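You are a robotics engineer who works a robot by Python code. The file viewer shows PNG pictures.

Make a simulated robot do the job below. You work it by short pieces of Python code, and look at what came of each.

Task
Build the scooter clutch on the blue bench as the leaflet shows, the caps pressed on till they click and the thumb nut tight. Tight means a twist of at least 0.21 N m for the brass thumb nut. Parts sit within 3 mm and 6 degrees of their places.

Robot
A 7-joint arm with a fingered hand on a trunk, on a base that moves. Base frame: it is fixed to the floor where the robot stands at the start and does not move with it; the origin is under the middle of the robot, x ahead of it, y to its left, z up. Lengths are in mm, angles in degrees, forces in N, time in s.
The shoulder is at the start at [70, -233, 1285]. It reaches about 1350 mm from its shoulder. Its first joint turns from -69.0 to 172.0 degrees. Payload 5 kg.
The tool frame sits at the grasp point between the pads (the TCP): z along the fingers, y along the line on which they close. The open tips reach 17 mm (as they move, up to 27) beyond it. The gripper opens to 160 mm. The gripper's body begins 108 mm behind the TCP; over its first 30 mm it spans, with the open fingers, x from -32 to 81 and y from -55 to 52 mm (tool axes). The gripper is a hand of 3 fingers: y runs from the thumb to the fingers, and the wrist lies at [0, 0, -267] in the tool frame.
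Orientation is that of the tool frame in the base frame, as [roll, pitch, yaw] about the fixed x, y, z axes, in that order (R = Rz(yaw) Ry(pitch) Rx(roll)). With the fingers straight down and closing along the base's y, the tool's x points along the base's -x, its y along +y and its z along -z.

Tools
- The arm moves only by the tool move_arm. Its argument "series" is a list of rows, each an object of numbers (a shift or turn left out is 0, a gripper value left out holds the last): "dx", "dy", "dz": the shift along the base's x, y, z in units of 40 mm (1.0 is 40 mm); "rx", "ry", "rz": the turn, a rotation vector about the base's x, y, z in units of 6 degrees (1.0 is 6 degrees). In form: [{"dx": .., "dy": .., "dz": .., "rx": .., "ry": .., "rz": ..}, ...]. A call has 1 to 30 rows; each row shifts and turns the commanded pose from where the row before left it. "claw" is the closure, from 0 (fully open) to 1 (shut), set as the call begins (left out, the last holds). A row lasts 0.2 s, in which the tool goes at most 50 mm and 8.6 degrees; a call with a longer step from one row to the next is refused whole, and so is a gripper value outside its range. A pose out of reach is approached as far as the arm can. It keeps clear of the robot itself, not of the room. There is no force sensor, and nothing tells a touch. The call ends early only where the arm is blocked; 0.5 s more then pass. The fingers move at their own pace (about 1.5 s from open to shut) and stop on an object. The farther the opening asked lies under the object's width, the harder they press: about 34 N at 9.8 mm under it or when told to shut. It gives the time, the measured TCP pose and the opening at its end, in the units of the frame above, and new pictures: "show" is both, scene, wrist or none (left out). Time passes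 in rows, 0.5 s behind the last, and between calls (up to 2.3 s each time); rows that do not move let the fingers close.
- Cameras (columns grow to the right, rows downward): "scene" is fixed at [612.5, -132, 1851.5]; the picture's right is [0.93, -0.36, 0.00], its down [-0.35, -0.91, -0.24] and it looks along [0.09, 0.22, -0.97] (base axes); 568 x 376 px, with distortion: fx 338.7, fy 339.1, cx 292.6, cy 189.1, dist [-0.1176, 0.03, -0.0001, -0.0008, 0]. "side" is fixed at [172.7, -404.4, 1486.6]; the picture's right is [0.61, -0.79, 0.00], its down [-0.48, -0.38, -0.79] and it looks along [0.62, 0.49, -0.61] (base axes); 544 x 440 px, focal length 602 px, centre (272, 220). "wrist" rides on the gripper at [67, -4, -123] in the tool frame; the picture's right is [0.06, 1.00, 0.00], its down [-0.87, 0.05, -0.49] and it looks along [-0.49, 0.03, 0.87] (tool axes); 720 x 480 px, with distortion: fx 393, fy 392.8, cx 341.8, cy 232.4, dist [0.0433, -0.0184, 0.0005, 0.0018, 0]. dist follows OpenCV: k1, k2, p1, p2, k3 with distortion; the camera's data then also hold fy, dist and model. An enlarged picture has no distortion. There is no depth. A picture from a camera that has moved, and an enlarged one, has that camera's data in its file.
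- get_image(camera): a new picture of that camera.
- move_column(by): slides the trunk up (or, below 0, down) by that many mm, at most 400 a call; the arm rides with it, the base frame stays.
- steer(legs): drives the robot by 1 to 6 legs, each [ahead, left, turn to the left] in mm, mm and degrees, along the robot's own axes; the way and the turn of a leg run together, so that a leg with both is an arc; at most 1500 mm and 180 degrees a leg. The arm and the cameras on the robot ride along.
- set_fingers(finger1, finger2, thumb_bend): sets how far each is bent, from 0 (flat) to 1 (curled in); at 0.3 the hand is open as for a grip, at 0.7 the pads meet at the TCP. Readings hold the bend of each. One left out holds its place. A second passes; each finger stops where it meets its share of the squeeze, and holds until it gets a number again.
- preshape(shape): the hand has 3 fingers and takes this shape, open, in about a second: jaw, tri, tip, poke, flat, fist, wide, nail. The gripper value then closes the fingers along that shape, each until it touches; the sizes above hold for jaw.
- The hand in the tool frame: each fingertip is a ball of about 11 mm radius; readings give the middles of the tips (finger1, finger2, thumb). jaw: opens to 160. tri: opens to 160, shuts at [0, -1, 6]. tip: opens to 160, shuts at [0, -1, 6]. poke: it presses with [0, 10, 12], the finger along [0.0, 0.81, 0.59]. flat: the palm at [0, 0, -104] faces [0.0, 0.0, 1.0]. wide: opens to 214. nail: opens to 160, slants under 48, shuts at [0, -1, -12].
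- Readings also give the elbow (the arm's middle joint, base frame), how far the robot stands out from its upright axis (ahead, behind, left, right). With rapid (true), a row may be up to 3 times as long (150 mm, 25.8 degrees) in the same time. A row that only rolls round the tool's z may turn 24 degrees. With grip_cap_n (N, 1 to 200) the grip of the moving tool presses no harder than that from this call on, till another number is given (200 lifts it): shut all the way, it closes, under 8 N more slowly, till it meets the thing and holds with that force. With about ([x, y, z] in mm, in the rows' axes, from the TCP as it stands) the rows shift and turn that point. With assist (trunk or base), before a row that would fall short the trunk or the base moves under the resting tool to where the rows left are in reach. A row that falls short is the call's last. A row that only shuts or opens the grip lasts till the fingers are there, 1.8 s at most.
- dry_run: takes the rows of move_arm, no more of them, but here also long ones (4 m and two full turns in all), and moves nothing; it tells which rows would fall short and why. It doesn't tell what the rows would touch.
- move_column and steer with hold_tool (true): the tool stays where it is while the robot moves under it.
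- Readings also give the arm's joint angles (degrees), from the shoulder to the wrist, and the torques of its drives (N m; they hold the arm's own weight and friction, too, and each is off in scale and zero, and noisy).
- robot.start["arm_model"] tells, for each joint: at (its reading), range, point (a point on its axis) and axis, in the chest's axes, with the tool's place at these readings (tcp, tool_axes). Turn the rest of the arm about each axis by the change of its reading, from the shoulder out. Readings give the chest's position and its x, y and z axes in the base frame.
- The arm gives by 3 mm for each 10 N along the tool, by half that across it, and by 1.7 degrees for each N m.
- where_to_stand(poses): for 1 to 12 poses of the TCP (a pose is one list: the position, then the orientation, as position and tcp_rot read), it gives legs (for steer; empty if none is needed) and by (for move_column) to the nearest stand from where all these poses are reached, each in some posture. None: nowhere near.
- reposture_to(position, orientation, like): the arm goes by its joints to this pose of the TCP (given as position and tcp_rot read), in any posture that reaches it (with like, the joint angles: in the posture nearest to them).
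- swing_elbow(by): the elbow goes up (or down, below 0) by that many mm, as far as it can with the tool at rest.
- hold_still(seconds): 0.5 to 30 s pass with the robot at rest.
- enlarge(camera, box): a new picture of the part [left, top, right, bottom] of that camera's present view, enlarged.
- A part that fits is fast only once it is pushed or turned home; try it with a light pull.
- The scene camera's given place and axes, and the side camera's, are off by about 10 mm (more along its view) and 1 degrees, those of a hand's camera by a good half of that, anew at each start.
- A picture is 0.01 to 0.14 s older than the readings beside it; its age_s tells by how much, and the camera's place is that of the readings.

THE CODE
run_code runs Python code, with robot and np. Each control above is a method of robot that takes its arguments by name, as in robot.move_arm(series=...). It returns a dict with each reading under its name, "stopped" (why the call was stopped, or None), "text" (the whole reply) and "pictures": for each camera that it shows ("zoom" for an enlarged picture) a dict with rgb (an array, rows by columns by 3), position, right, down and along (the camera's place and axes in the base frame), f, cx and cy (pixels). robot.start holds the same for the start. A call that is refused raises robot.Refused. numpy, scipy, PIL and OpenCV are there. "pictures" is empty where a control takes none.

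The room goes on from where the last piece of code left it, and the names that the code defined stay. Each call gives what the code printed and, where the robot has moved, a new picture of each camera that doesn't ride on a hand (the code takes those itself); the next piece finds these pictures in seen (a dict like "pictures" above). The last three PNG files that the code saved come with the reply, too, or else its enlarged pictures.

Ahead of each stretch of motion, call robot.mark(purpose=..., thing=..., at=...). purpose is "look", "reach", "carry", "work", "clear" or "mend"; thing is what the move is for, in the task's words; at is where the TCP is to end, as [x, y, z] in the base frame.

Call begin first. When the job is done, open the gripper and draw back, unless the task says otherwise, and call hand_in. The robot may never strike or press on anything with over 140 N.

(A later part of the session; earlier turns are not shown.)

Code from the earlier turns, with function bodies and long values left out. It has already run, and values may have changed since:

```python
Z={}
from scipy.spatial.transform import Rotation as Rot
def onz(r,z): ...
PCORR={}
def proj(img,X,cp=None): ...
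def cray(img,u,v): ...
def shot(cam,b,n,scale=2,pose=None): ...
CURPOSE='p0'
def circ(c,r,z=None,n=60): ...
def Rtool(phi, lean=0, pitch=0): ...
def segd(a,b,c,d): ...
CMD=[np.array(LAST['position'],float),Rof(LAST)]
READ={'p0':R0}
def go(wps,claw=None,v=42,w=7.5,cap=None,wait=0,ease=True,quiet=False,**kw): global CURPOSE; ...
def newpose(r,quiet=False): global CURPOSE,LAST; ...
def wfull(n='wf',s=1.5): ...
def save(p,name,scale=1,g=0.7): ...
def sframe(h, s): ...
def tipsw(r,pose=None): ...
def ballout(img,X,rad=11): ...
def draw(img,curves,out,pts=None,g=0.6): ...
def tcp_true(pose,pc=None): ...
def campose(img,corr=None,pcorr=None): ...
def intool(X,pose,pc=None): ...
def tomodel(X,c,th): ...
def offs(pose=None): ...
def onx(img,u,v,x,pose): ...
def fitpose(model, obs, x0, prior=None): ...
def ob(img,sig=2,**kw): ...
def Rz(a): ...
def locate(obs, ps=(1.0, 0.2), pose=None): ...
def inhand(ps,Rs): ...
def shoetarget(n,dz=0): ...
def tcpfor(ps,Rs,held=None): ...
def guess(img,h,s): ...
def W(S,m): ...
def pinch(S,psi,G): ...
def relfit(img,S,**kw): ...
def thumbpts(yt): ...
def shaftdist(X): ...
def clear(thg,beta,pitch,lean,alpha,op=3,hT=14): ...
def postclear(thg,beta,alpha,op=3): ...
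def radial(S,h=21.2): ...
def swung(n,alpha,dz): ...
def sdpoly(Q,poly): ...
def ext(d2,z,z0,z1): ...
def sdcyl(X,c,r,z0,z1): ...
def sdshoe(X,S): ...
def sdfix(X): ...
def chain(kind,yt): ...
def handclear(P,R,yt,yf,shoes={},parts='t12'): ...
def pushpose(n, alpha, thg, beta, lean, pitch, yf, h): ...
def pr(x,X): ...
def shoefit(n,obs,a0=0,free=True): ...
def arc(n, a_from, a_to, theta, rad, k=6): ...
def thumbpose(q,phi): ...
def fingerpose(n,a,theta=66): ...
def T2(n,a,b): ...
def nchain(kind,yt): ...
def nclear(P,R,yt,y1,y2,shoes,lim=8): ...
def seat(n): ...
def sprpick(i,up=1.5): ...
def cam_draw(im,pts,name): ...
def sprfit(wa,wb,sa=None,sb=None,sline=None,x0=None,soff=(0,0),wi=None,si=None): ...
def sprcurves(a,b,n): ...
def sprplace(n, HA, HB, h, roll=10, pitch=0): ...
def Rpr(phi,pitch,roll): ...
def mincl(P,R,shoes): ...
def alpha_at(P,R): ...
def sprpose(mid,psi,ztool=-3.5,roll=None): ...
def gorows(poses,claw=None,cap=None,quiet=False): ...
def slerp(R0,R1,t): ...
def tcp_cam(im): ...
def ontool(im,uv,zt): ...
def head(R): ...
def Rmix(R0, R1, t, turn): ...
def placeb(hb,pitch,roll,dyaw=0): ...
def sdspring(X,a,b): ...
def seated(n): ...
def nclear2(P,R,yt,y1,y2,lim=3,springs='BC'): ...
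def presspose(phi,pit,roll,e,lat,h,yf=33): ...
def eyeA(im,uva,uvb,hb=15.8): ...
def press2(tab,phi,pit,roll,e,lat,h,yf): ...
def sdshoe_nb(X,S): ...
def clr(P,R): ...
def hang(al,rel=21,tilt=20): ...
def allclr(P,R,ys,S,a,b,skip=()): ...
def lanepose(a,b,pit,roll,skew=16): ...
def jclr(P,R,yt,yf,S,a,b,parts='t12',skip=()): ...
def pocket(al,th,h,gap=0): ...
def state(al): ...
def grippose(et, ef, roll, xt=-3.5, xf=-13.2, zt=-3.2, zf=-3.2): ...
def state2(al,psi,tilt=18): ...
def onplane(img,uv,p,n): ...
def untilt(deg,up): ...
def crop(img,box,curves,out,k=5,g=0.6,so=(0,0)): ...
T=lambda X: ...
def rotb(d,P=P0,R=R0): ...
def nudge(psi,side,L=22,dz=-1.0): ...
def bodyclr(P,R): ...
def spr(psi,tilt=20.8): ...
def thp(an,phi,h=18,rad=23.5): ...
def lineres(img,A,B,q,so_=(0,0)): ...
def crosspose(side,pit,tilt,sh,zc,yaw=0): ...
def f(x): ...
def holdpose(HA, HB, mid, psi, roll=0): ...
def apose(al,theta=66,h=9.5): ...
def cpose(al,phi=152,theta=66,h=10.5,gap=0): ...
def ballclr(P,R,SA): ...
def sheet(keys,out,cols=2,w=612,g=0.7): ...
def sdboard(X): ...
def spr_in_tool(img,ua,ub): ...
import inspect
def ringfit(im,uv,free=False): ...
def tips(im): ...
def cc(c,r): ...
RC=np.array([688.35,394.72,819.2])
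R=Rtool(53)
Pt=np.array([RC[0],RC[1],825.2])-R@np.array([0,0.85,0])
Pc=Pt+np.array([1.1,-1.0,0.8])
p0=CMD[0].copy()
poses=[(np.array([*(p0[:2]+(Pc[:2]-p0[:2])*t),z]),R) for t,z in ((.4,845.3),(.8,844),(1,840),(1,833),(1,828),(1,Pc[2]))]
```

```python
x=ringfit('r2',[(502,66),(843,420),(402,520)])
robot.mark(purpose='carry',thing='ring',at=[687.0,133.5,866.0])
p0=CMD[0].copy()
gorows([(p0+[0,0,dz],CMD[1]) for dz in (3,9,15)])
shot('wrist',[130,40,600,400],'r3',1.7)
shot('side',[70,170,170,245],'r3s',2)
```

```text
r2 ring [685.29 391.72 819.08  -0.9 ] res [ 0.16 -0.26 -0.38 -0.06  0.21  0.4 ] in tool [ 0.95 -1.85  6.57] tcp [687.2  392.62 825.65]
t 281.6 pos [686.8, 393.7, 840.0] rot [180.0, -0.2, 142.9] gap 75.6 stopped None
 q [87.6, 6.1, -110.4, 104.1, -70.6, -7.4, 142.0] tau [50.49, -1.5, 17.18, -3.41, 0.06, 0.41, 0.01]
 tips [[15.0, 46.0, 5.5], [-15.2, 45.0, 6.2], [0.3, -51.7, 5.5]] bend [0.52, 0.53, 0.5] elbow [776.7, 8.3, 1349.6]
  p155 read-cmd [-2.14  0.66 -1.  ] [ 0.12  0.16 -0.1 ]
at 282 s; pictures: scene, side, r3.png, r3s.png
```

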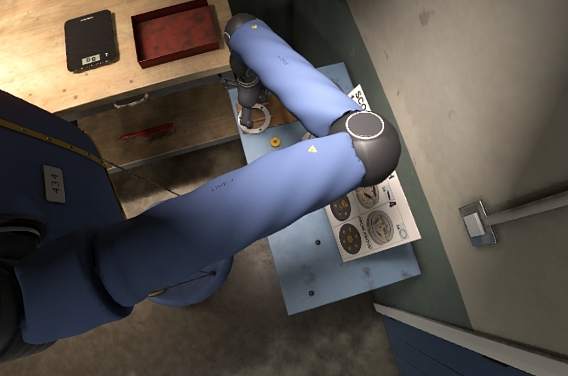

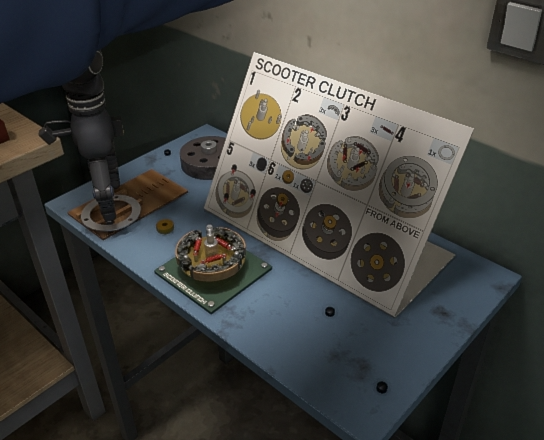

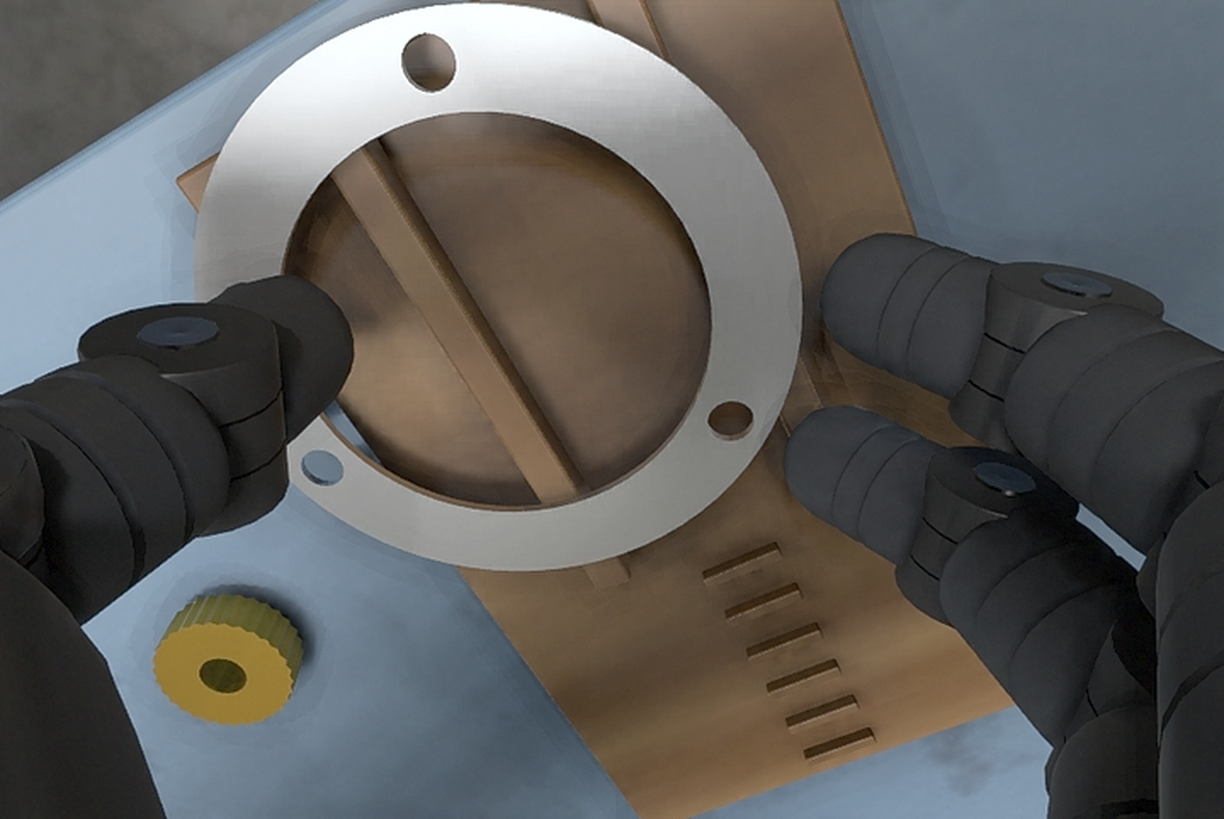

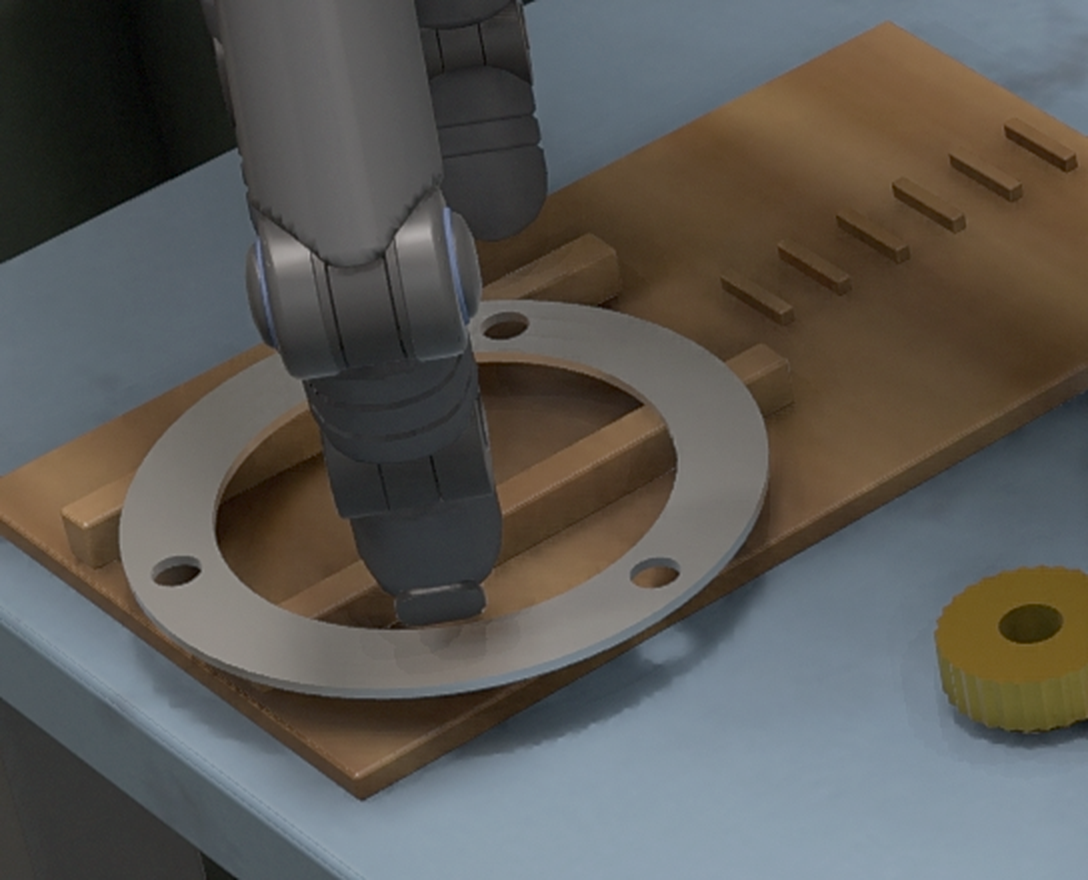

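```python
x=ringfit('r3',[(428,62),(730,420),(322,467)])
shot('side',[88,212,122,242],'r3a',2)
shot('side',[118,190,152,220],'r3b',2)
for k in sorted(READ,key=lambda s:int(s[1:]) if s[1:].isdigit() else -1):
    r=READ[k]
    if k[1:].isdigit() and int(k[1:])<75 and 'fingertips' in r: print(k,r['clock'],r.get('shape'),r['finger_gap'],r['fingertips'],np.round(r['position'],0))
```

```text
r3 ring [678.49 377.91 817.97  -6.21] res [ 5.64 -0.03 -3.08 -7.26 -3.92  7.56] in tool [ -2.13 -17.21  21.06] tcp [687.23 392.88 839.04]
p0 0.0 jaw 159.9 [[15.0, 89.7, 7.6], [-14.7, 90.1, 6.6], [0.0, -92.2, 5.4]] [ 468.  354. 1152.]
p1 8.3 jaw 160.0 [[15.4, 90.0, 5.8], [-14.7, 89.5, 5.6], [0.0, -92.2, 5.4]] [683.  61. 986.]
p2 10.2 jaw 57.0 [[14.3, 32.8, 6.8], [-15.4, 33.1, 7.4], [0.5, -47.6, 4.7]] [698.   9. 851.]
p3 13.9 jaw 35.1 [[14.3, 27.9, 6.1], [-15.0, 27.8, 5.5], [-0.4, -30.6, 5.1]] [644.  15. 863.]
p4 14.8 tip 158.7 [[14.9, 88.0, 7.5], [-15.4, 88.3, 6.9], [0.2, -90.3, 5.9]] [644.  15. 863.]
p5 16.6 tip 100.1 [[14.9, 60.6, 6.0], [-15.1, 61.8, 6.7], [0.2, -62.7, 5.7]] [645.  20. 820.]
p6 18.5 tip 76.4 [[14.9, 50.2, 6.5], [-14.6, 38.8, 6.9], [-0.1, -55.6, 4.7]] [642.  19. 820.]
p7 21.4 tip 32.7 [[14.5, 32.7, 6.2], [-15.3, 6.0, 5.7], [-0.1, -34.9, 4.6]] [670. 168. 886.]
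p8 25.2 tip 98.6 [[14.5, 61.3, 6.7], [-15.6, 60.6, 7.2], [0.5, -61.9, 4.7]] [644.  19. 820.]
p9 26.7 tip 77.9 [[15.1, 50.7, 7.3], [-14.5, 41.1, 7.1], [-0.2, -53.6, 5.6]] [644.  20. 820.]
p10 27.7 tip 62.7 [[15.3, 47.2, 6.1], [-15.5, 26.3, 4.9], [-0.4, -48.0, 5.6]] [644.  20. 821.]
p11 29.2 tip 0.0 [[14.7, 10.3, 6.2], [-14.9, 5.7, 6.3], [-0.1, -12.6, 4.8]] [645.  21. 846.]
p12 32.1 tip 97.8 [[15.0, 59.7, 5.8], [-14.9, 59.7, 5.5], [0.4, -62.2, 5.2]] [645. -31. 820.]
p13 33.4 fingers 70.9 [[15.2, 39.6, 6.2], [-14.9, 59.7, 5.5], [0.2, -45.1, 3.4]] [645. -31. 820.]
p14 34.0 fingers 83.3 [[14.7, 46.7, 5.3], [-14.9, 59.7, 5.5], [0.0, -50.1, 4.3]] [645. -30. 820.]
p15 34.8 fingers 82.7 [[14.7, 46.7, 5.3], [-14.9, 59.7, 5.5], [0.0, -50.1, 4.3]] [645. -31. 848.]
p16 37.2 tip 35.5 [[15.1, 27.7, 6.8], [-15.1, 28.0, 6.1], [-0.1, -29.9, 5.1]] [629. -21. 850.]
p17 38.5 tip 35.5 [[15.1, 27.7, 6.8], [-15.1, 28.0, 6.1], [-0.1, -29.9, 5.1]] [631. -23. 822.]
p18 39.8 tip 15.6 [[15.2, 16.8, 6.0], [-14.2, 16.7, 5.7], [0.1, -19.4, 3.7]] [631. -23. 822.]
p19 40.4 tip 15.6 [[15.2, 16.8, 6.0], [-14.2, 16.7, 5.7], [-0.5, -18.1, 3.4]] [631. -23. 822.]
p20 41.7 tip 15.6 [[15.2, 16.8, 6.0], [-14.2, 16.7, 5.7], [-0.5, -18.1, 3.4]] [630. -23. 847.]
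p21 44.9 tip 15.7 [[15.2, 16.8, 6.0], [-14.2, 16.7, 5.7], [-0.5, -18.1, 3.4]] [654. 183. 888.]
p22 46.3 tip 15.7 [[15.2, 16.8, 6.0], [-14.2, 16.7, 5.7], [-0.5, -18.1, 3.4]] [655. 184. 874.]
p23 47.8 tip 15.7 [[15.2, 16.8, 6.0], [-14.2, 16.7, 5.7], [-0.5, -18.1, 3.4]] [655. 184. 855.]
p24 48.5 tip 19.0 [[14.7, 18.7, 6.2], [-15.3, 19.4, 6.0], [0.0, -21.3, 4.7]] [654. 186. 855.]
p25 49.7 tip 21.1 [[14.4, 21.2, 5.1], [-15.0, 20.3, 6.0], [-0.3, -22.3, 4.0]] [652. 184. 883.]
p26 52.7 tip 34.8 [[14.8, 28.4, 5.7], [-15.1, 28.5, 6.0], [0.7, -29.5, 5.2]] [ 700. -125.  851.]
p27 54.0 tip 34.9 [[14.8, 28.4, 5.7], [-15.1, 28.5, 6.0], [0.7, -29.5, 5.2]] [ 699. -124.  820.]
p28 55.3 tip 15.7 [[15.4, 19.1, 6.1], [-15.5, 17.6, 6.0], [-0.3, -18.2, 3.5]] [ 699. -125.  820.]
p29 56.7 tip 14.7 [[15.4, 19.1, 6.1], [-15.5, 17.6, 6.0], [0.1, -16.5, 3.8]] [ 700. -125.  847.]
p30 59.8 tip 14.7 [[15.4, 19.1, 6.1], [-15.5, 17.6, 6.0], [0.1, -16.5, 3.8]] [748. 135. 887.]
p31 61.2 tip 14.7 [[15.4, 19.1, 6.1], [-15.5, 17.6, 6.0], [0.1, -16.5, 3.8]] [746. 134. 874.]
p32 62.6 tip 14.8 [[15.4, 19.1, 6.1], [-15.5, 17.6, 6.0], [0.1, -16.5, 3.8]] [746. 133. 854.]
p33 63.6 tip 18.8 [[14.9, 21.9, 6.2], [-14.4, 21.4, 7.1], [0.2, -20.2, 4.9]] [747. 133. 853.]
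p34 64.8 tip 21.1 [[15.3, 20.8, 5.9], [-14.4, 21.4, 7.1], [-0.3, -22.7, 5.7]] [745. 133. 884.]
p35 69.5 tip 21.3 [[15.3, 20.8, 5.9], [-14.4, 21.4, 7.1], [-0.3, -22.7, 5.7]] [ 699. -150.  915.]
p36 72.7 tip 136.2 [[15.0, 79.1, 5.8], [-14.9, 78.5, 5.8], [-0.8, -81.3, 5.0]] [ 849. -271.  848.]
p37 73.7 tip 136.2 [[15.0, 79.1, 5.8], [-14.9, 78.5, 5.8], [-0.8, -81.3, 5.0]] [ 850. -268.  819.]
p38 75.6 tip 136.7 [[15.0, 79.1, 5.8], [-14.9, 78.5, 5.8], [-0.4, -79.7, 5.0]] [ 848. -303.  820.]
p39 76.8 tip 136.7 [[15.0, 79.1, 5.8], [-14.9, 78.5, 5.8], [-0.4, -79.7, 5.0]] [ 847. -295.  850.]
p40 78.7 tip 37.0 [[15.3, 27.1, 6.2], [-14.8, 26.7, 5.9], [0.4, -33.3, 4.8]] [ 844. -268.  851.]
p41 80.1 tip 31.3 [[14.9, 24.9, 5.9], [-15.0, 25.2, 6.4], [1.0, -27.8, 5.5]] [ 846. -247.  845.]
p42 81.5 tip 31.3 [[14.9, 24.9, 5.9], [-15.0, 25.2, 6.4], [1.0, -27.8, 5.5]] [ 845. -247.  821.]
p43 83.0 tip 15.4 [[15.3, 18.5, 6.2], [-14.9, 18.7, 5.6], [-0.7, -17.7, 3.8]] [ 844. -246.  822.]
p44 84.5 tip 15.4 [[15.3, 18.5, 6.2], [-14.9, 18.7, 5.6], [-0.7, -17.7, 3.8]] [ 845. -246.  846.]
p45 88.1 tip 15.4 [[15.3, 18.5, 6.2], [-14.9, 18.7, 5.6], [-0.7, -17.7, 3.8]] [658.  82. 885.]
p46 89.6 tip 15.6 [[15.3, 18.5, 6.2], [-15.0, 16.6, 5.6], [-0.7, -17.7, 3.8]] [657.  84. 872.]
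p47 91.2 tip 15.7 [[15.3, 18.5, 6.2], [-15.0, 16.6, 5.6], [-0.7, -17.7, 3.8]] [658.  82. 855.]
p48 92.0 tip 19.3 [[14.8, 19.2, 6.1], [-14.7, 19.9, 5.9], [-0.3, -20.9, 4.6]] [658.  82. 855.]
p49 93.2 tip 21.9 [[15.4, 21.1, 6.4], [-15.5, 21.3, 6.5], [-0.6, -23.4, 5.3]] [658.  82. 917.]
p50 95.1 tip 159.9 [[15.2, 89.9, 6.8], [-15.2, 91.6, 5.7], [0.5, -92.0, 4.8]] [686. 139. 924.]
p51 96.3 tip 159.9 [[15.2, 89.9, 6.8], [-15.2, 91.6, 5.7], [0.5, -92.0, 4.8]] [687. 138. 879.]
p52 97.6 tip 159.9 [[15.2, 89.9, 6.8], [-15.2, 91.6, 5.7], [0.5, -92.0, 4.8]] [658. 126. 848.]
p53 99.2 tip 159.8 [[15.2, 89.9, 6.8], [-15.2, 91.6, 5.7], [0.1, -92.1, 4.3]] [679. 114. 848.]
p54 99.6 tip 159.9 [[15.2, 89.9, 6.8], [-15.2, 91.6, 5.7], [0.1, -92.1, 4.3]] [680. 113. 847.]
p55 101.3 tip 159.9 [[15.2, 89.9, 6.8], [-15.2, 91.6, 5.7], [0.1, -92.1, 4.3]] [677. 145. 850.]
p56 103.1 tip 159.9 [[14.2, 91.5, 6.0], [-15.2, 91.6, 5.7], [0.1, -92.1, 4.3]] [705. 149. 850.]
p57 103.5 tip 159.9 [[14.2, 91.5, 6.0], [-15.2, 91.6, 5.7], [0.1, -92.1, 4.3]] [708. 148. 848.]
p58 105.5 tip 159.9 [[14.2, 91.5, 6.0], [-15.2, 91.6, 5.7], [0.1, -92.1, 4.3]] [681. 125. 848.]
p59 107.3 tip 159.4 [[14.2, 91.5, 6.0], [-15.2, 91.6, 5.7], [0.1, -92.1, 4.3]] [665. 135. 850.]
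p60 109.0 tip 159.3 [[14.2, 91.5, 6.0], [-15.2, 91.6, 5.7], [0.1, -92.1, 4.3]] [676. 160. 926.]
p61 109.9 nail 159.3 [[14.2, 91.5, 6.0], [-15.2, 91.6, 5.7], [0.1, -92.1, 4.3]] [676. 160. 926.]
p62 112.9 nail 33.9 [[14.8, 26.7, -12.3], [-14.5, 26.6, -12.1], [-0.2, -29.9, -12.9]] [809. 386. 844.]
p63 115.4 nail 47.3 [[15.4, 32.9, -11.1], [-15.5, 32.8, -12.0], [0.0, -34.3, -13.4]] [809. 386. 844.]
p64 117.4 nail 47.3 [[15.4, 32.9, -11.1], [-15.5, 32.8, -12.0], [0.0, -34.3, -13.4]] [823. 386. 818.]
p65 118.7 nail 47.3 [[15.4, 32.9, -11.1], [-15.5, 32.8, -12.0], [0.3, -35.3, -12.5]] [823. 387. 808.]
p66 120.0 nail 27.2 [[15.5, 15.8, -12.1], [-14.7, 27.4, -11.9], [-0.2, -30.1, -12.4]] [823. 387. 808.]
p67 121.8 nail 17.7 [[14.7, 6.1, -12.6], [-15.2, 26.7, -11.4], [0.5, -24.7, -14.0]] [821. 386. 817.]
p68 124.8 nail 16.5 [[14.7, 6.1, -12.6], [-15.2, 26.7, -11.4], [0.1, -23.8, -11.5]] [715. 134. 861.]
p69 126.4 nail 16.5 [[14.7, 6.1, -12.6], [-15.2, 26.7, -11.4], [0.1, -25.2, -11.7]] [714. 132. 851.]
p70 128.3 nail 44.8 [[15.6, 31.4, -12.5], [-15.3, 41.1, -4.2], [0.9, -31.2, -13.5]] [715. 135. 853.]
p71 130.2 nail 40.6 [[15.6, 31.4, -12.5], [-15.0, 30.7, -11.8], [0.9, -31.2, -13.5]] [720. 142. 881.]
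p72 132.4 nail 40.6 [[15.6, 31.4, -12.5], [-15.0, 30.7, -11.8], [0.9, -31.2, -13.5]] [680.  92. 845.]
p73 133.7 nail 40.6 [[15.6, 31.4, -12.5], [-15.0, 30.7, -11.8], [0.9, -31.2, -13.5]] [681.  88. 838.]
p74 137.0 nail 43.3 [[14.6, 33.2, -12.6], [-15.1, 32.9, -12.0], [-0.1, -34.3, -13.3]] [798. 389. 817.]
at 282 s; pictures: r3a.png, r3b.png
```

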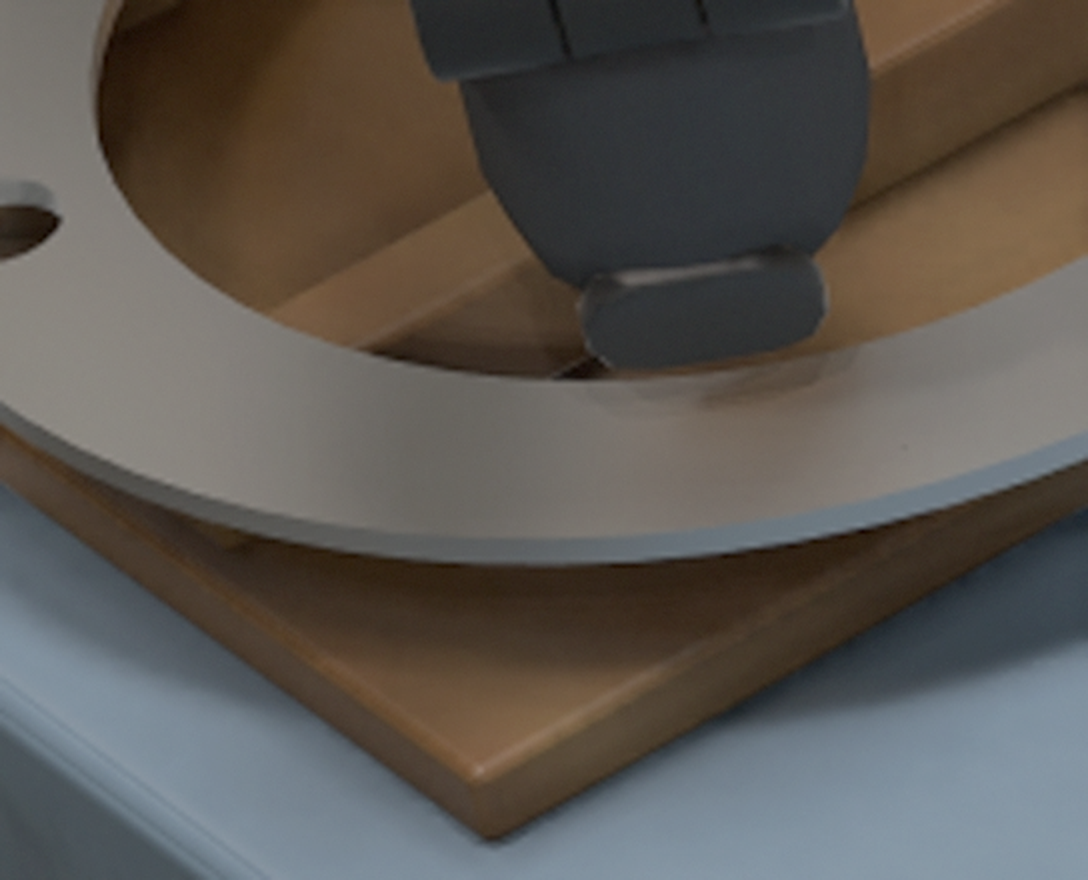

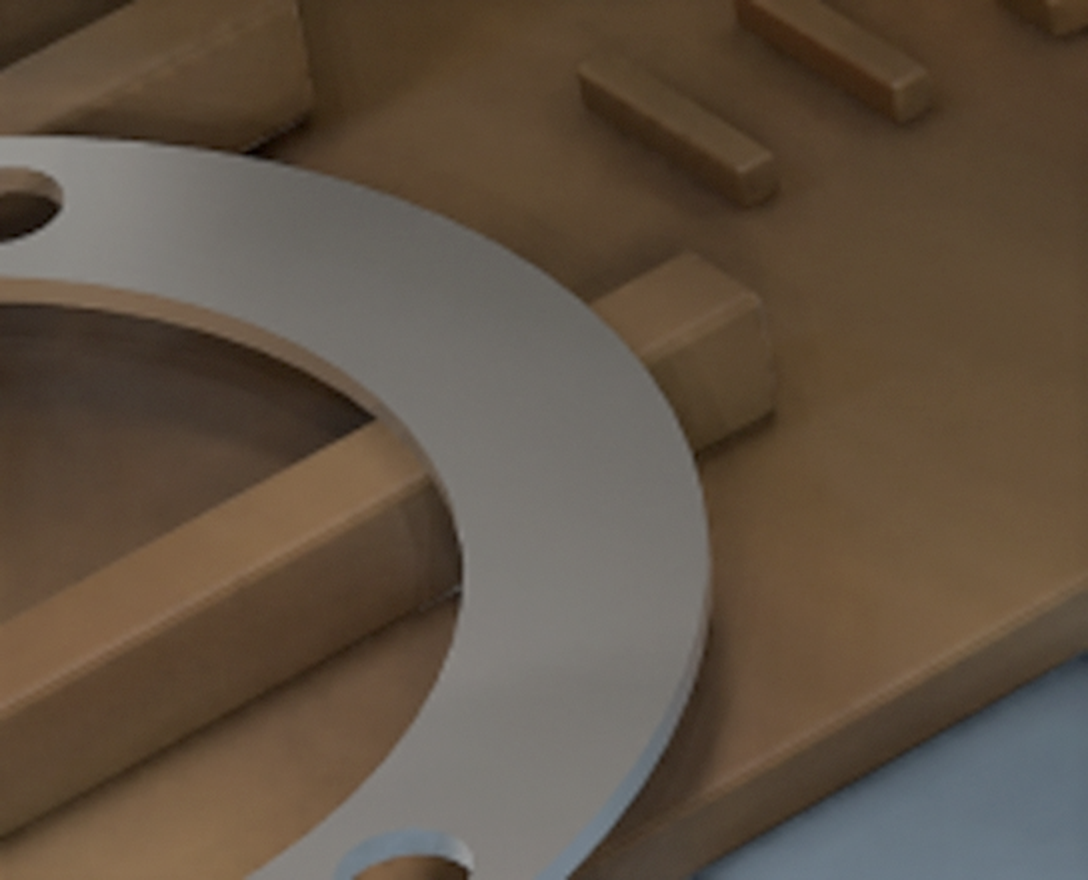

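```python
shot('wrist',[130,40,600,400],'r4',1.7)
x=ringfit('r3',[(428,62),(730,420),(322,467)],free=True)
def ringc(x,r,dz=0,n=90):
    Rr_=Rot.from_rotvec([x[4],x[5],0],degrees=True).as_matrix() if len(x)>4 else np.eye(3)
    return x[:3]+circ([0,0,dz],r,n=n)@Rr_.T
draw('r3',[ringc(x,54),ringc(x,38.5)],'v1.png')
draw('r3s',[ringc(x,54),ringc(x,38.5)],'v2.png')
print(np.abs(np.asarray(Z['r4']['rgb']).astype(float)-np.asarray(Z['r3']['rgb'])).mean())
```

```text
r3 ring [678.1  377.96 819.28  -5.78   4.95  -0.57] res [ 0.  0. -0. -0. -0. -0.] in tool [ -1.78 -17.41  19.76] tcp [687.23 392.88 839.04]
6.482993314891655
at 282 s; pictures: r4.png, v1.png, v2.png
```

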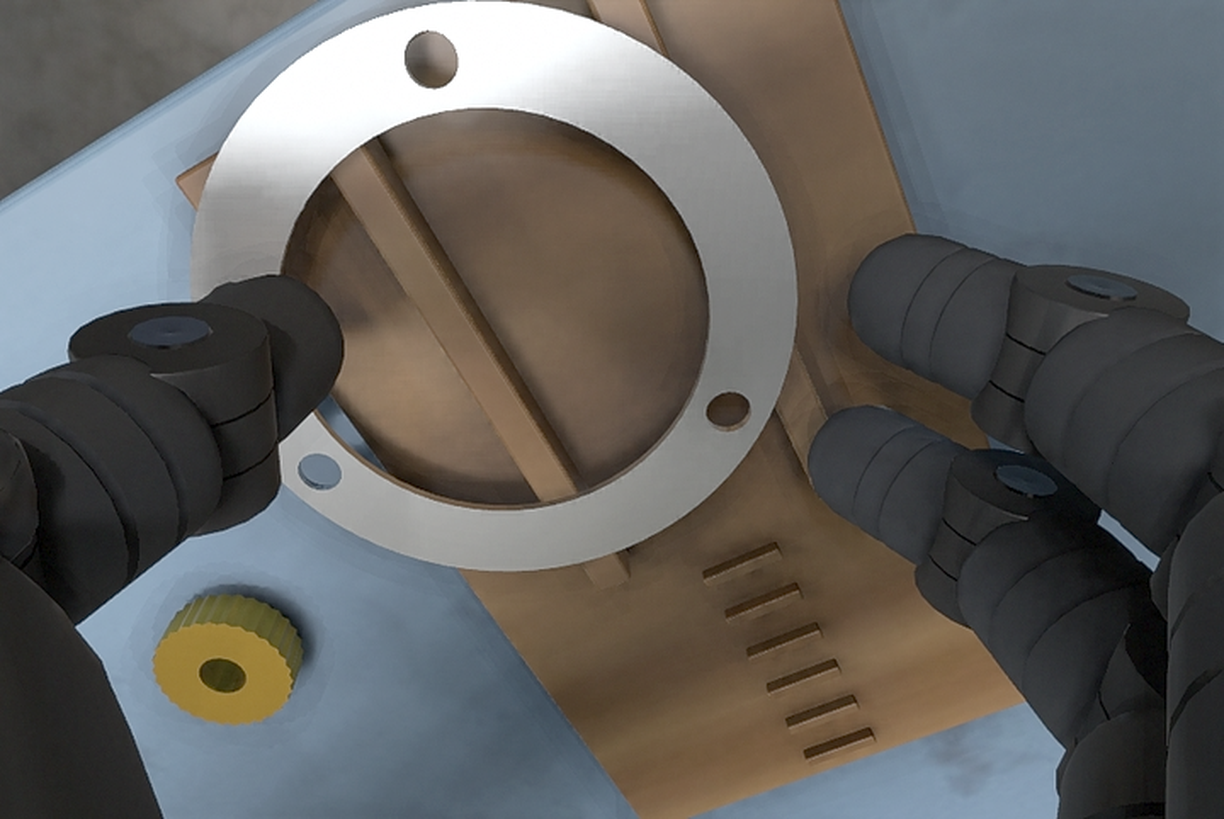

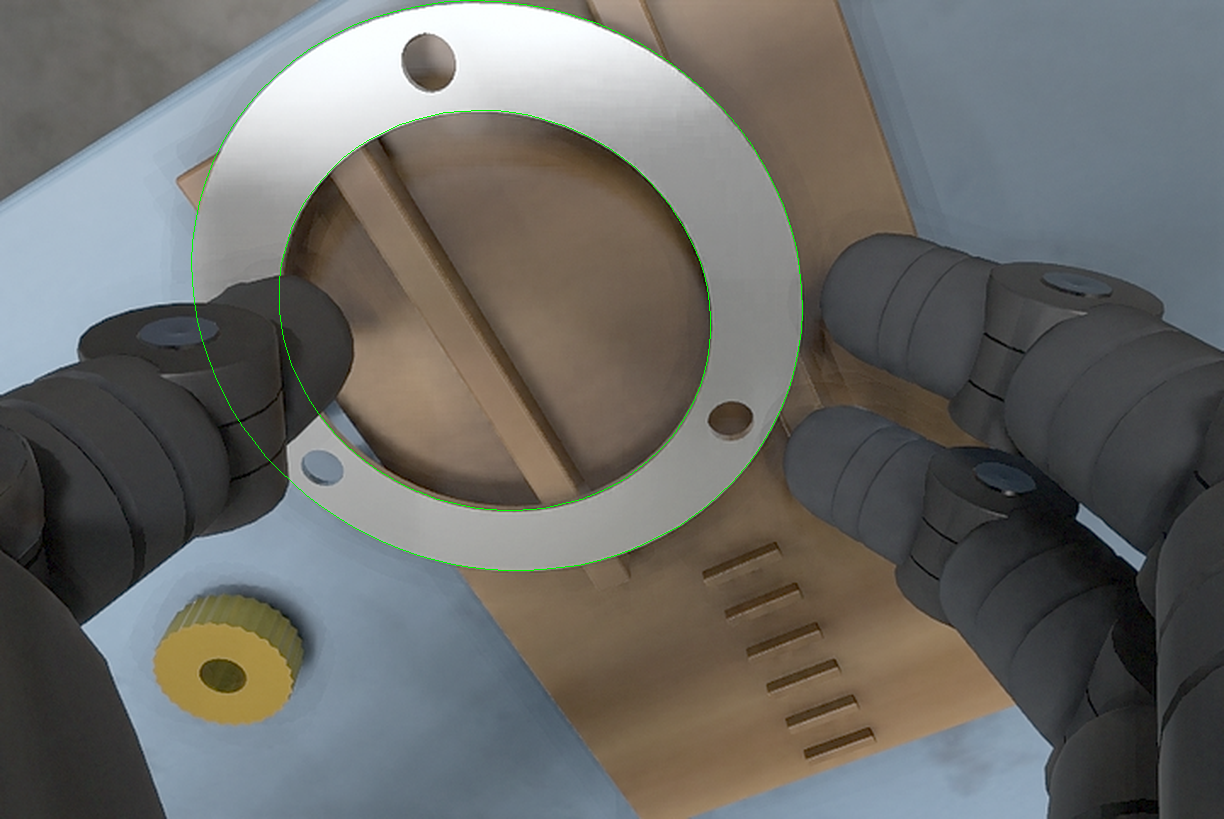

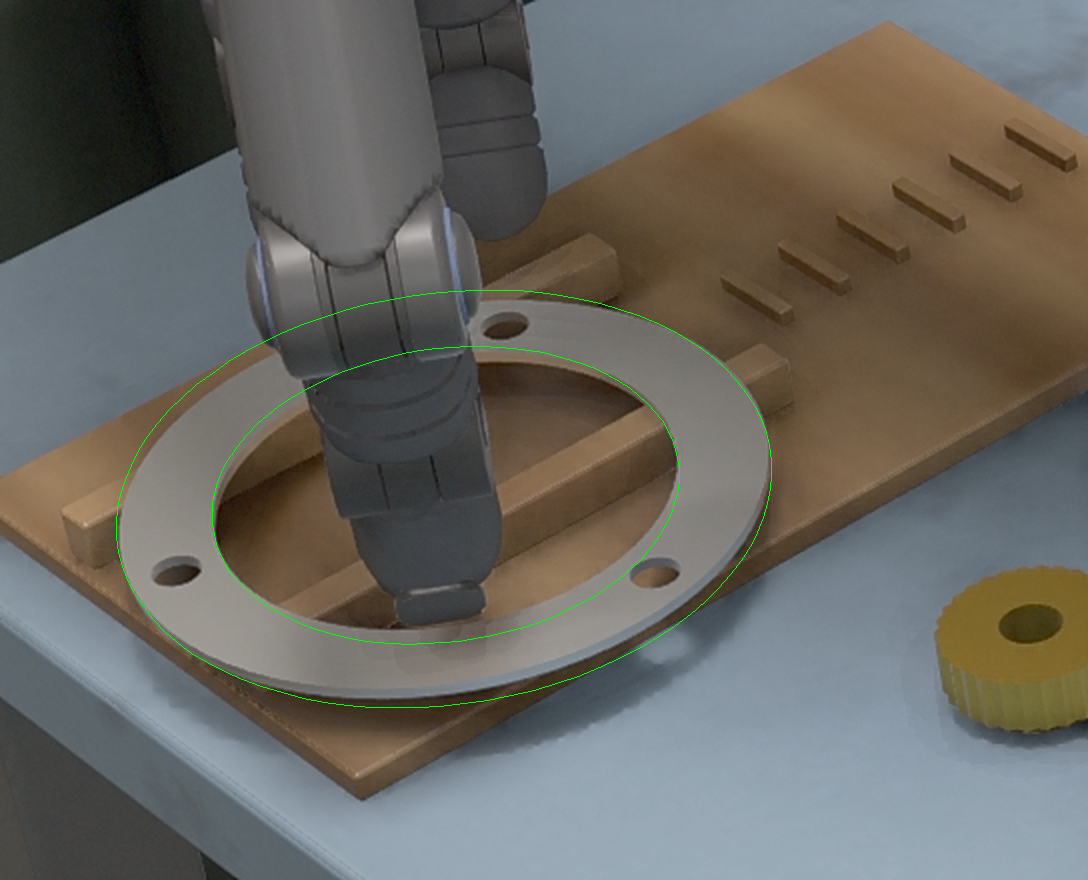

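```python
x=ringfit('r4',[(431,60),(728,411),(319,472)])
for im,X in (('r3a',np.array([629,344,806.])),('r3b',np.array([742,361,810.]))):
    print(im,proj(im,X),proj(im,X+[0,0,10])-proj(im,X))
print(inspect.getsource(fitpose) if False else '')
def tri(obs):
    A=np.zeros((3,3)); b=np.zeros(3)
    for im,u,v in obs:
        o,d=cray(im,u,v); M=np.eye(3)-np.outer(d,d); A+=M; b+=M@o
    X=np.linalg.solve(A,b); return X,[np.round(proj(im,X)-[u,v],1) for im,u,v in obs]
print('SW top',tri([('r3a',478,775),('r4',179,181),('r0',167,176),('r1',148,199)]))
print('supS E top',tri([('r3b',762,297),('r4',596,584)]))
print('supN W top',tri([('r3s',84,521),('r4',590,0)]))
print('h1',tri([('r0s',168,521),('r0',500,58)]),'h3',tri([('r0s',649,494),('r0',412,472)]))
shot('side',[70,170,170,245],'r4s',2)
shot('wrist',[0,0,720,480],'r4w',1.7)
```

```text
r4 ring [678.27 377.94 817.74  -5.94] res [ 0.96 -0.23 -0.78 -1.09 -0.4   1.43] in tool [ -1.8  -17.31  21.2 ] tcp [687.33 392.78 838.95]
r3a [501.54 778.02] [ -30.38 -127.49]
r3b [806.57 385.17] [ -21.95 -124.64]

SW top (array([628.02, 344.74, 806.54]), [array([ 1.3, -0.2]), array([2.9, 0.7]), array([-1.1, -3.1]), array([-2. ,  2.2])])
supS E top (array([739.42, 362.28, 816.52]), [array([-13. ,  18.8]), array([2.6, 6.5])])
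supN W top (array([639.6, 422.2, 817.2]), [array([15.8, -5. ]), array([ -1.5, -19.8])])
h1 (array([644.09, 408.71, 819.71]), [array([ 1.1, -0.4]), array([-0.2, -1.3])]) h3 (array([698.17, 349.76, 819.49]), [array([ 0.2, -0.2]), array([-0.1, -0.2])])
at 282 s; pictures: r4s.png, r4w.png
```

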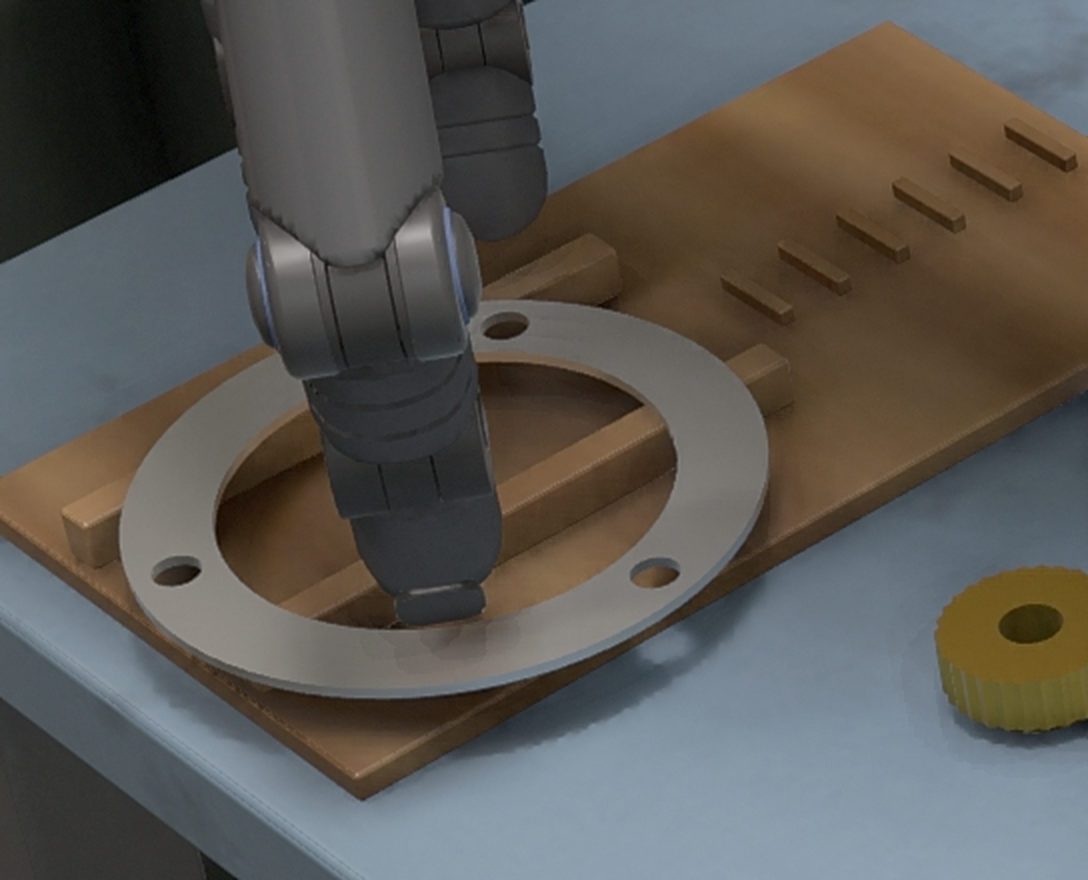

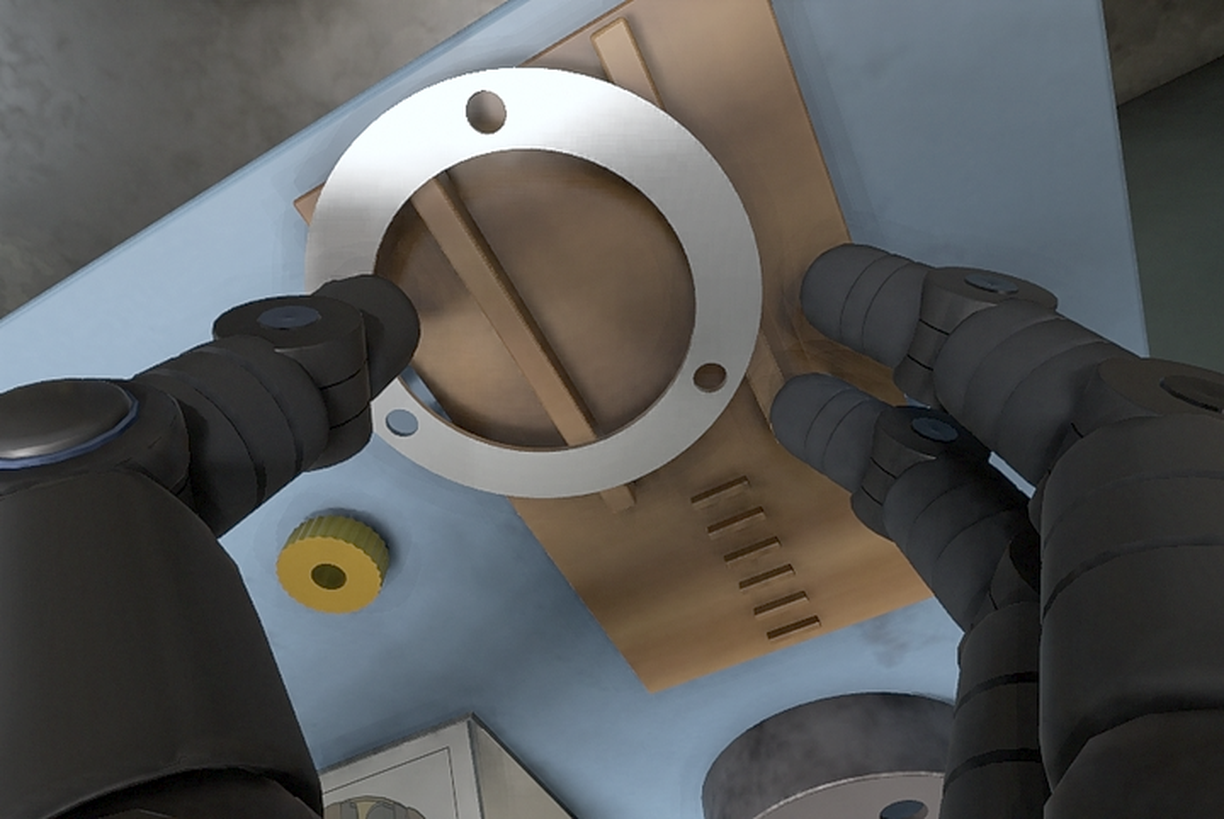

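```python
PCORR[CURPOSE]=np.zeros(6)
def hole_obs(im,uv): pass
# fix height by the ring top
for dz in (1.4,-1.4):
    PCORR[CURPOSE]=np.array([0,0,dz,0,0,0.]); x=ringfit('r4',[(431,60),(728,411),(319,472)])
    if abs(x[2]-819.2)<.3: break
RX=x.copy()
E={'N1':(770,0),'N2':(848,240),'S1':(512,498),'S2':(651,691),'SW':(296,203),'W1':(520,65),'W2':(622,0),'E1':(930,600)}
E={k:onz(cray('r4w',*v),807.0) for k,v in E.items()}
u=(E['S2']-E['SW']); u/=np.linalg.norm(u); n=np.array([-u[1],u[0],0]); print('dir',np.degrees(np.arctan2(u[1],u[0])))
for k,v in E.items(): print(k,v,np.round([(v-E['SW'])@u,(v-E['SW'])@n],1))
for k,uv in {'nsWa':(592,34),'nsWb':(624,17),'ssEa':(613,513),'ssEb':(631,506),'ss1':(413,197),'ss2':(437,182)}.items():
    v=onz(cray('r4w',*uv),817.0); print(k,np.round([(v-E['SW'])@u,(v-E['SW'])@n],1))
print('ring',np.round([(x[:3]-E['SW'])@u,(x[:3]-E['SW'])@n],1))
print('nut',onz(cray('r4w',329,576),815.2))
BU,BN,BO=u,n,E['SW']
```

```text
r4 ring [678.27 377.94 819.14  -5.94] res [ 0.96 -0.23 -0.78 -1.09 -0.4   1.43] in tool [ -1.8  -17.31  21.2 ] tcp [687.33 392.78 840.35]
dir -5.028361181779953
N1 [650.67 456.24 807.  ] [ 13.2 113.7]
N2 [707.11 450.46 807.  ] [ 69.9 112.9]
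S1 [726.19 335.83 807.  ] [98.9  0.4]
S2 [824.58 326.8  807.  ] [197.8   0. ]
SW [627.58 344.13 807.  ] [0. 0.]
W1 [632.41 405.67 807.  ] [-0.6 61.7]
W2 [634.   430.46 807.  ] [-1.2 86.6]
E1 [835.81 426.89 807.  ] [200.2 100.7]
nsWa [ 1.2 78.1]
nsWb [ 1.5 85.1]
ssEa [110.9  27.8]
ssEb [111.   33.4]
ss1 [10.9 28.4]
ss2 [10.7 34.9]
ring [47.5 38.1]
nut [715.11 275.95 815.2 ]
at 282 s; pictures: none, as the robot has not moved
```

```python
def tipsat(im,P,R,rd,rr=(10,10,11.5)):
    o,_=campose(im); cs=[]
    for t,r_ in zip(rd,rr):
        c=P+R@np.array(t); d=(c-o)/np.linalg.norm(c-o); a=np.cross(d,[0,0,1]); a/=np.linalg.norm(a); b=np.cross(d,a)
        cs.append(np.array([c+r_*(a*np.cos(q)+b*np.sin(q)) for q in np.linspace(0,6.283,50)]))
    return cs
P,R=tcp_cam('r2'); xr=ringfit('r2',[(502,66),(843,420),(402,520)])
cs=tipsat('r2s',P,R,READ['p154']['fingertips'])
crop('r2s',(330,540,570,780),[(c,(0,255,0)) for c in cs]+[(ringc(xr,54),(255,0,255))],'v1.png',k=4)
crop('r2s',(400,140,640,330),[(c,(0,255,0)) for c in cs]+[(ringc(xr,54),(255,0,255))],'v2.png',k=4)
P,R=tcp_cam('r4')
cs=tipsat('r4s',P,R,[[15,56,6.2],[-15,56,6.2],[0,-58.2,5]])
crop('r4s',(320,60,620,680),[(c,(0,255,0)) for c in cs]+[(ringc(RX,54),(255,0,255))],'v3.png',k=2)
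```

```text
r2 ring [685.29 391.72 819.08  -0.9 ] res [ 0.16 -0.26 -0.38 -0.06  0.21  0.4 ] in tool [ 0.95 -1.85  6.57] tcp [687.2  392.62 825.65]
at 282 s; pictures: v1.png, v2.png, v3.png
```

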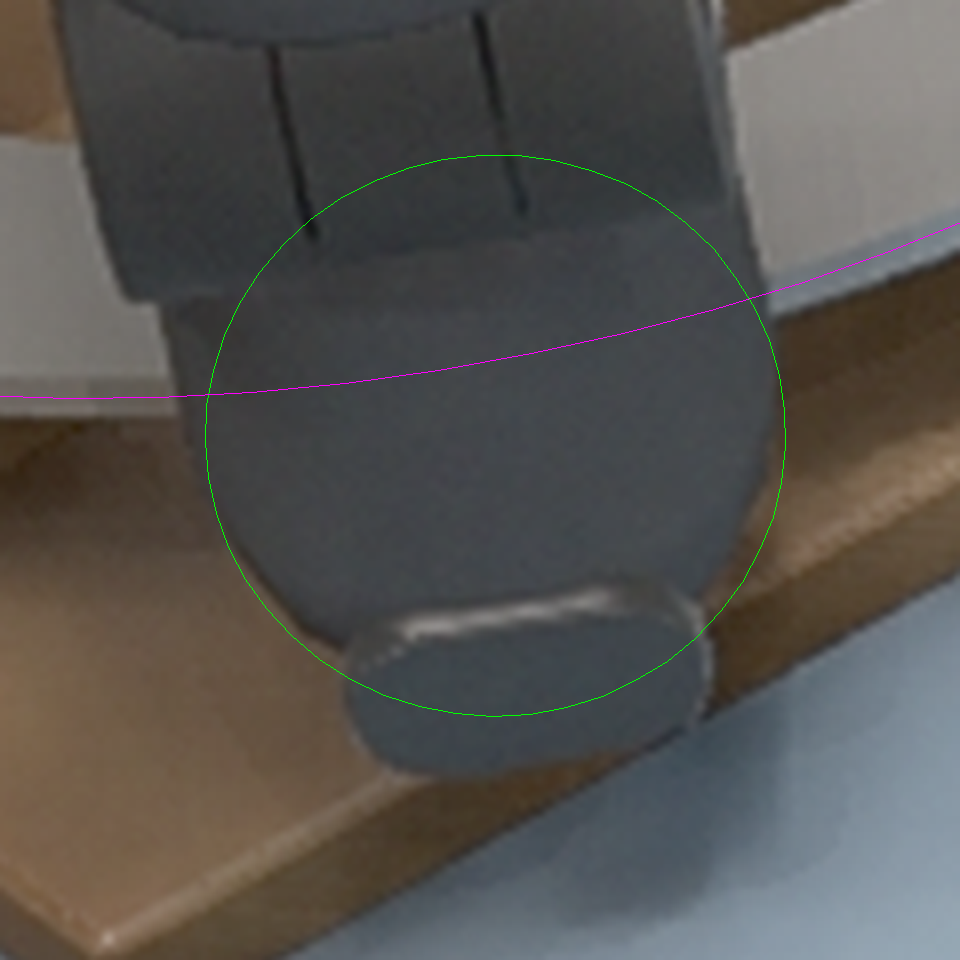

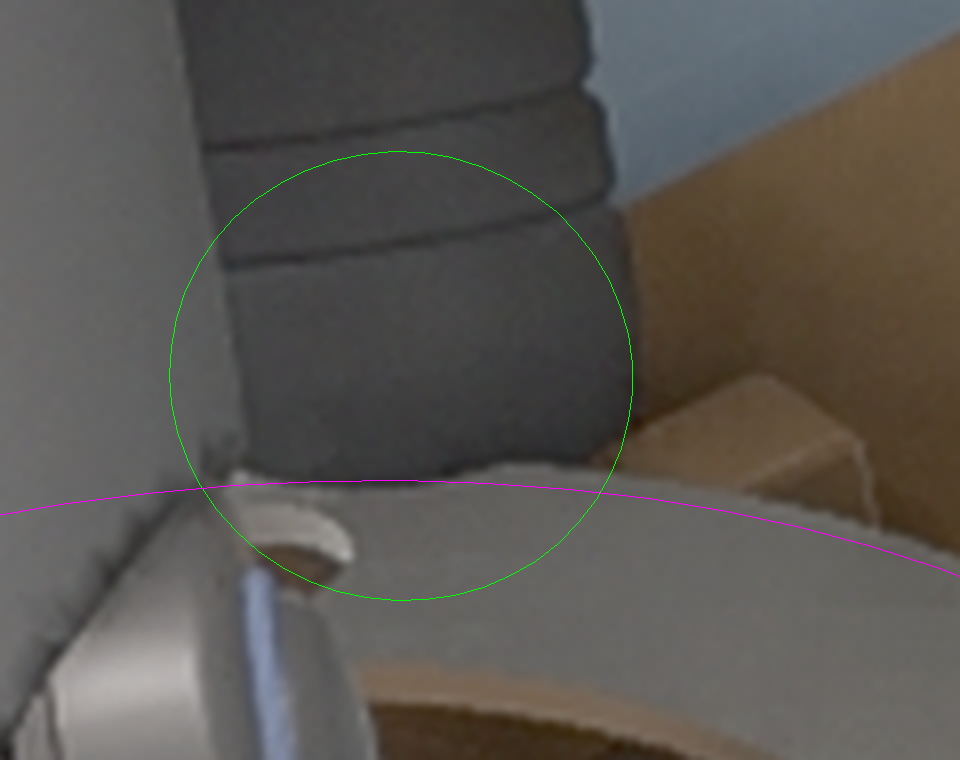

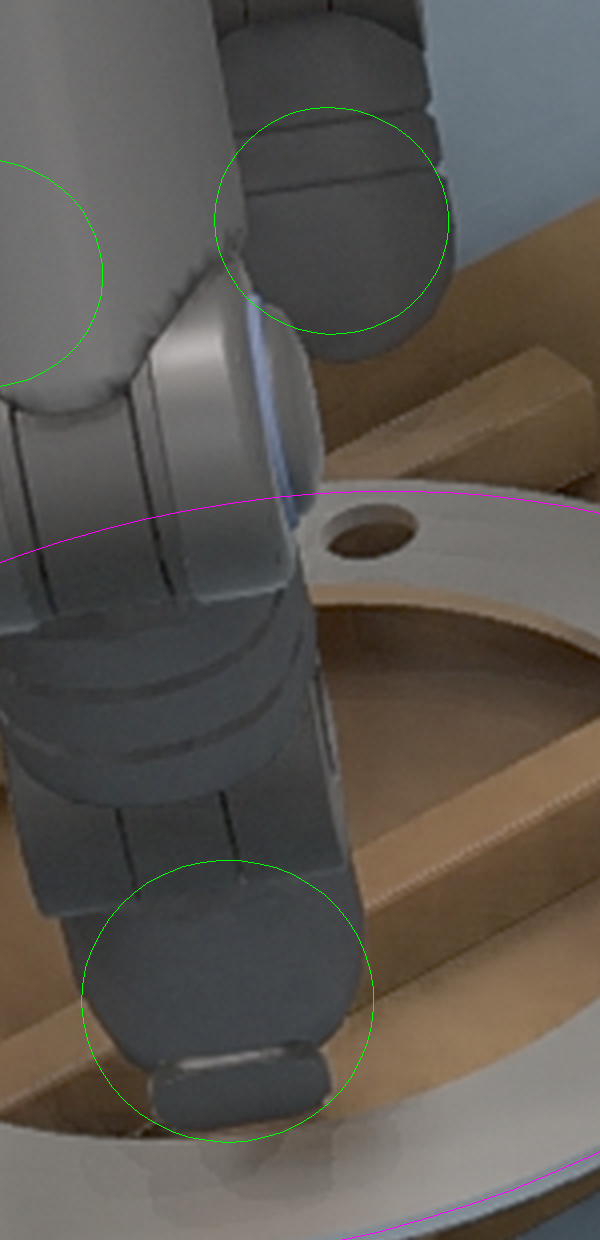

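```python
R=Rpr(85,-1.2,0)
Pt=BO+BU*47.5+BN*54.75; Pt[2]=821.0
print(Pt,Pt+R@np.array([0,-63.35,5]),Pt+R@np.array([15,61.7,6.2]),Pt+R@np.array([-15,61.7,6.2]))
Pc=Pt+np.array([1.5,-0.6,0.6])
robot.mark(purpose='mend',thing='ring',at=[float(v) for v in Pt])
p0,R0=CMD[0].copy(),CMD[1].copy()
poses=[]
for t,z in ((.15,841),(.4,841),(.65,841),(.87,840),(1,836),(1,829),(1,824),(1,Pc[2])):
    poses.append((np.array([*(p0[:2]+(Pc[:2]-p0[:2])*t),z]),slerp(R0,R,t)))
gorows(poses,claw=1-151/160,cap=200)
shot('wrist',[130,40,600,400],'r5',1.7)
shot('side',[70,170,170,245],'r5s',2)
```

```text
[679.7  394.51 821.  ] [674.19 331.52 814.67] [670.15 457.4  816.09] [700.03 454.78 816.09]
t 283.8 pos [679.2, 394.6, 820.4] rot [178.9, -0.2, 174.9] gap 151.9 stopped None
 q [88.3, 5.4, -114.5, 104.6, -65.4, -8.3, 110.6] tau [50.61, -0.4, 17.32, -3.04, 0.29, 0.21, 0.03]
 tips [[14.9, 87.8, 5.4], [-15.6, 85.7, 7.4], [0.8, -87.8, 5.1]] bend [0.32, 0.32, 0.32] elbow [777.1, 15.5, 1356.6]
  p156 read-cmd [-2.    0.69 -1.2 ] [-0.08  0.21 -0.1 ]
at 284 s; pictures: scene, side, r5.png, r5s.png
```

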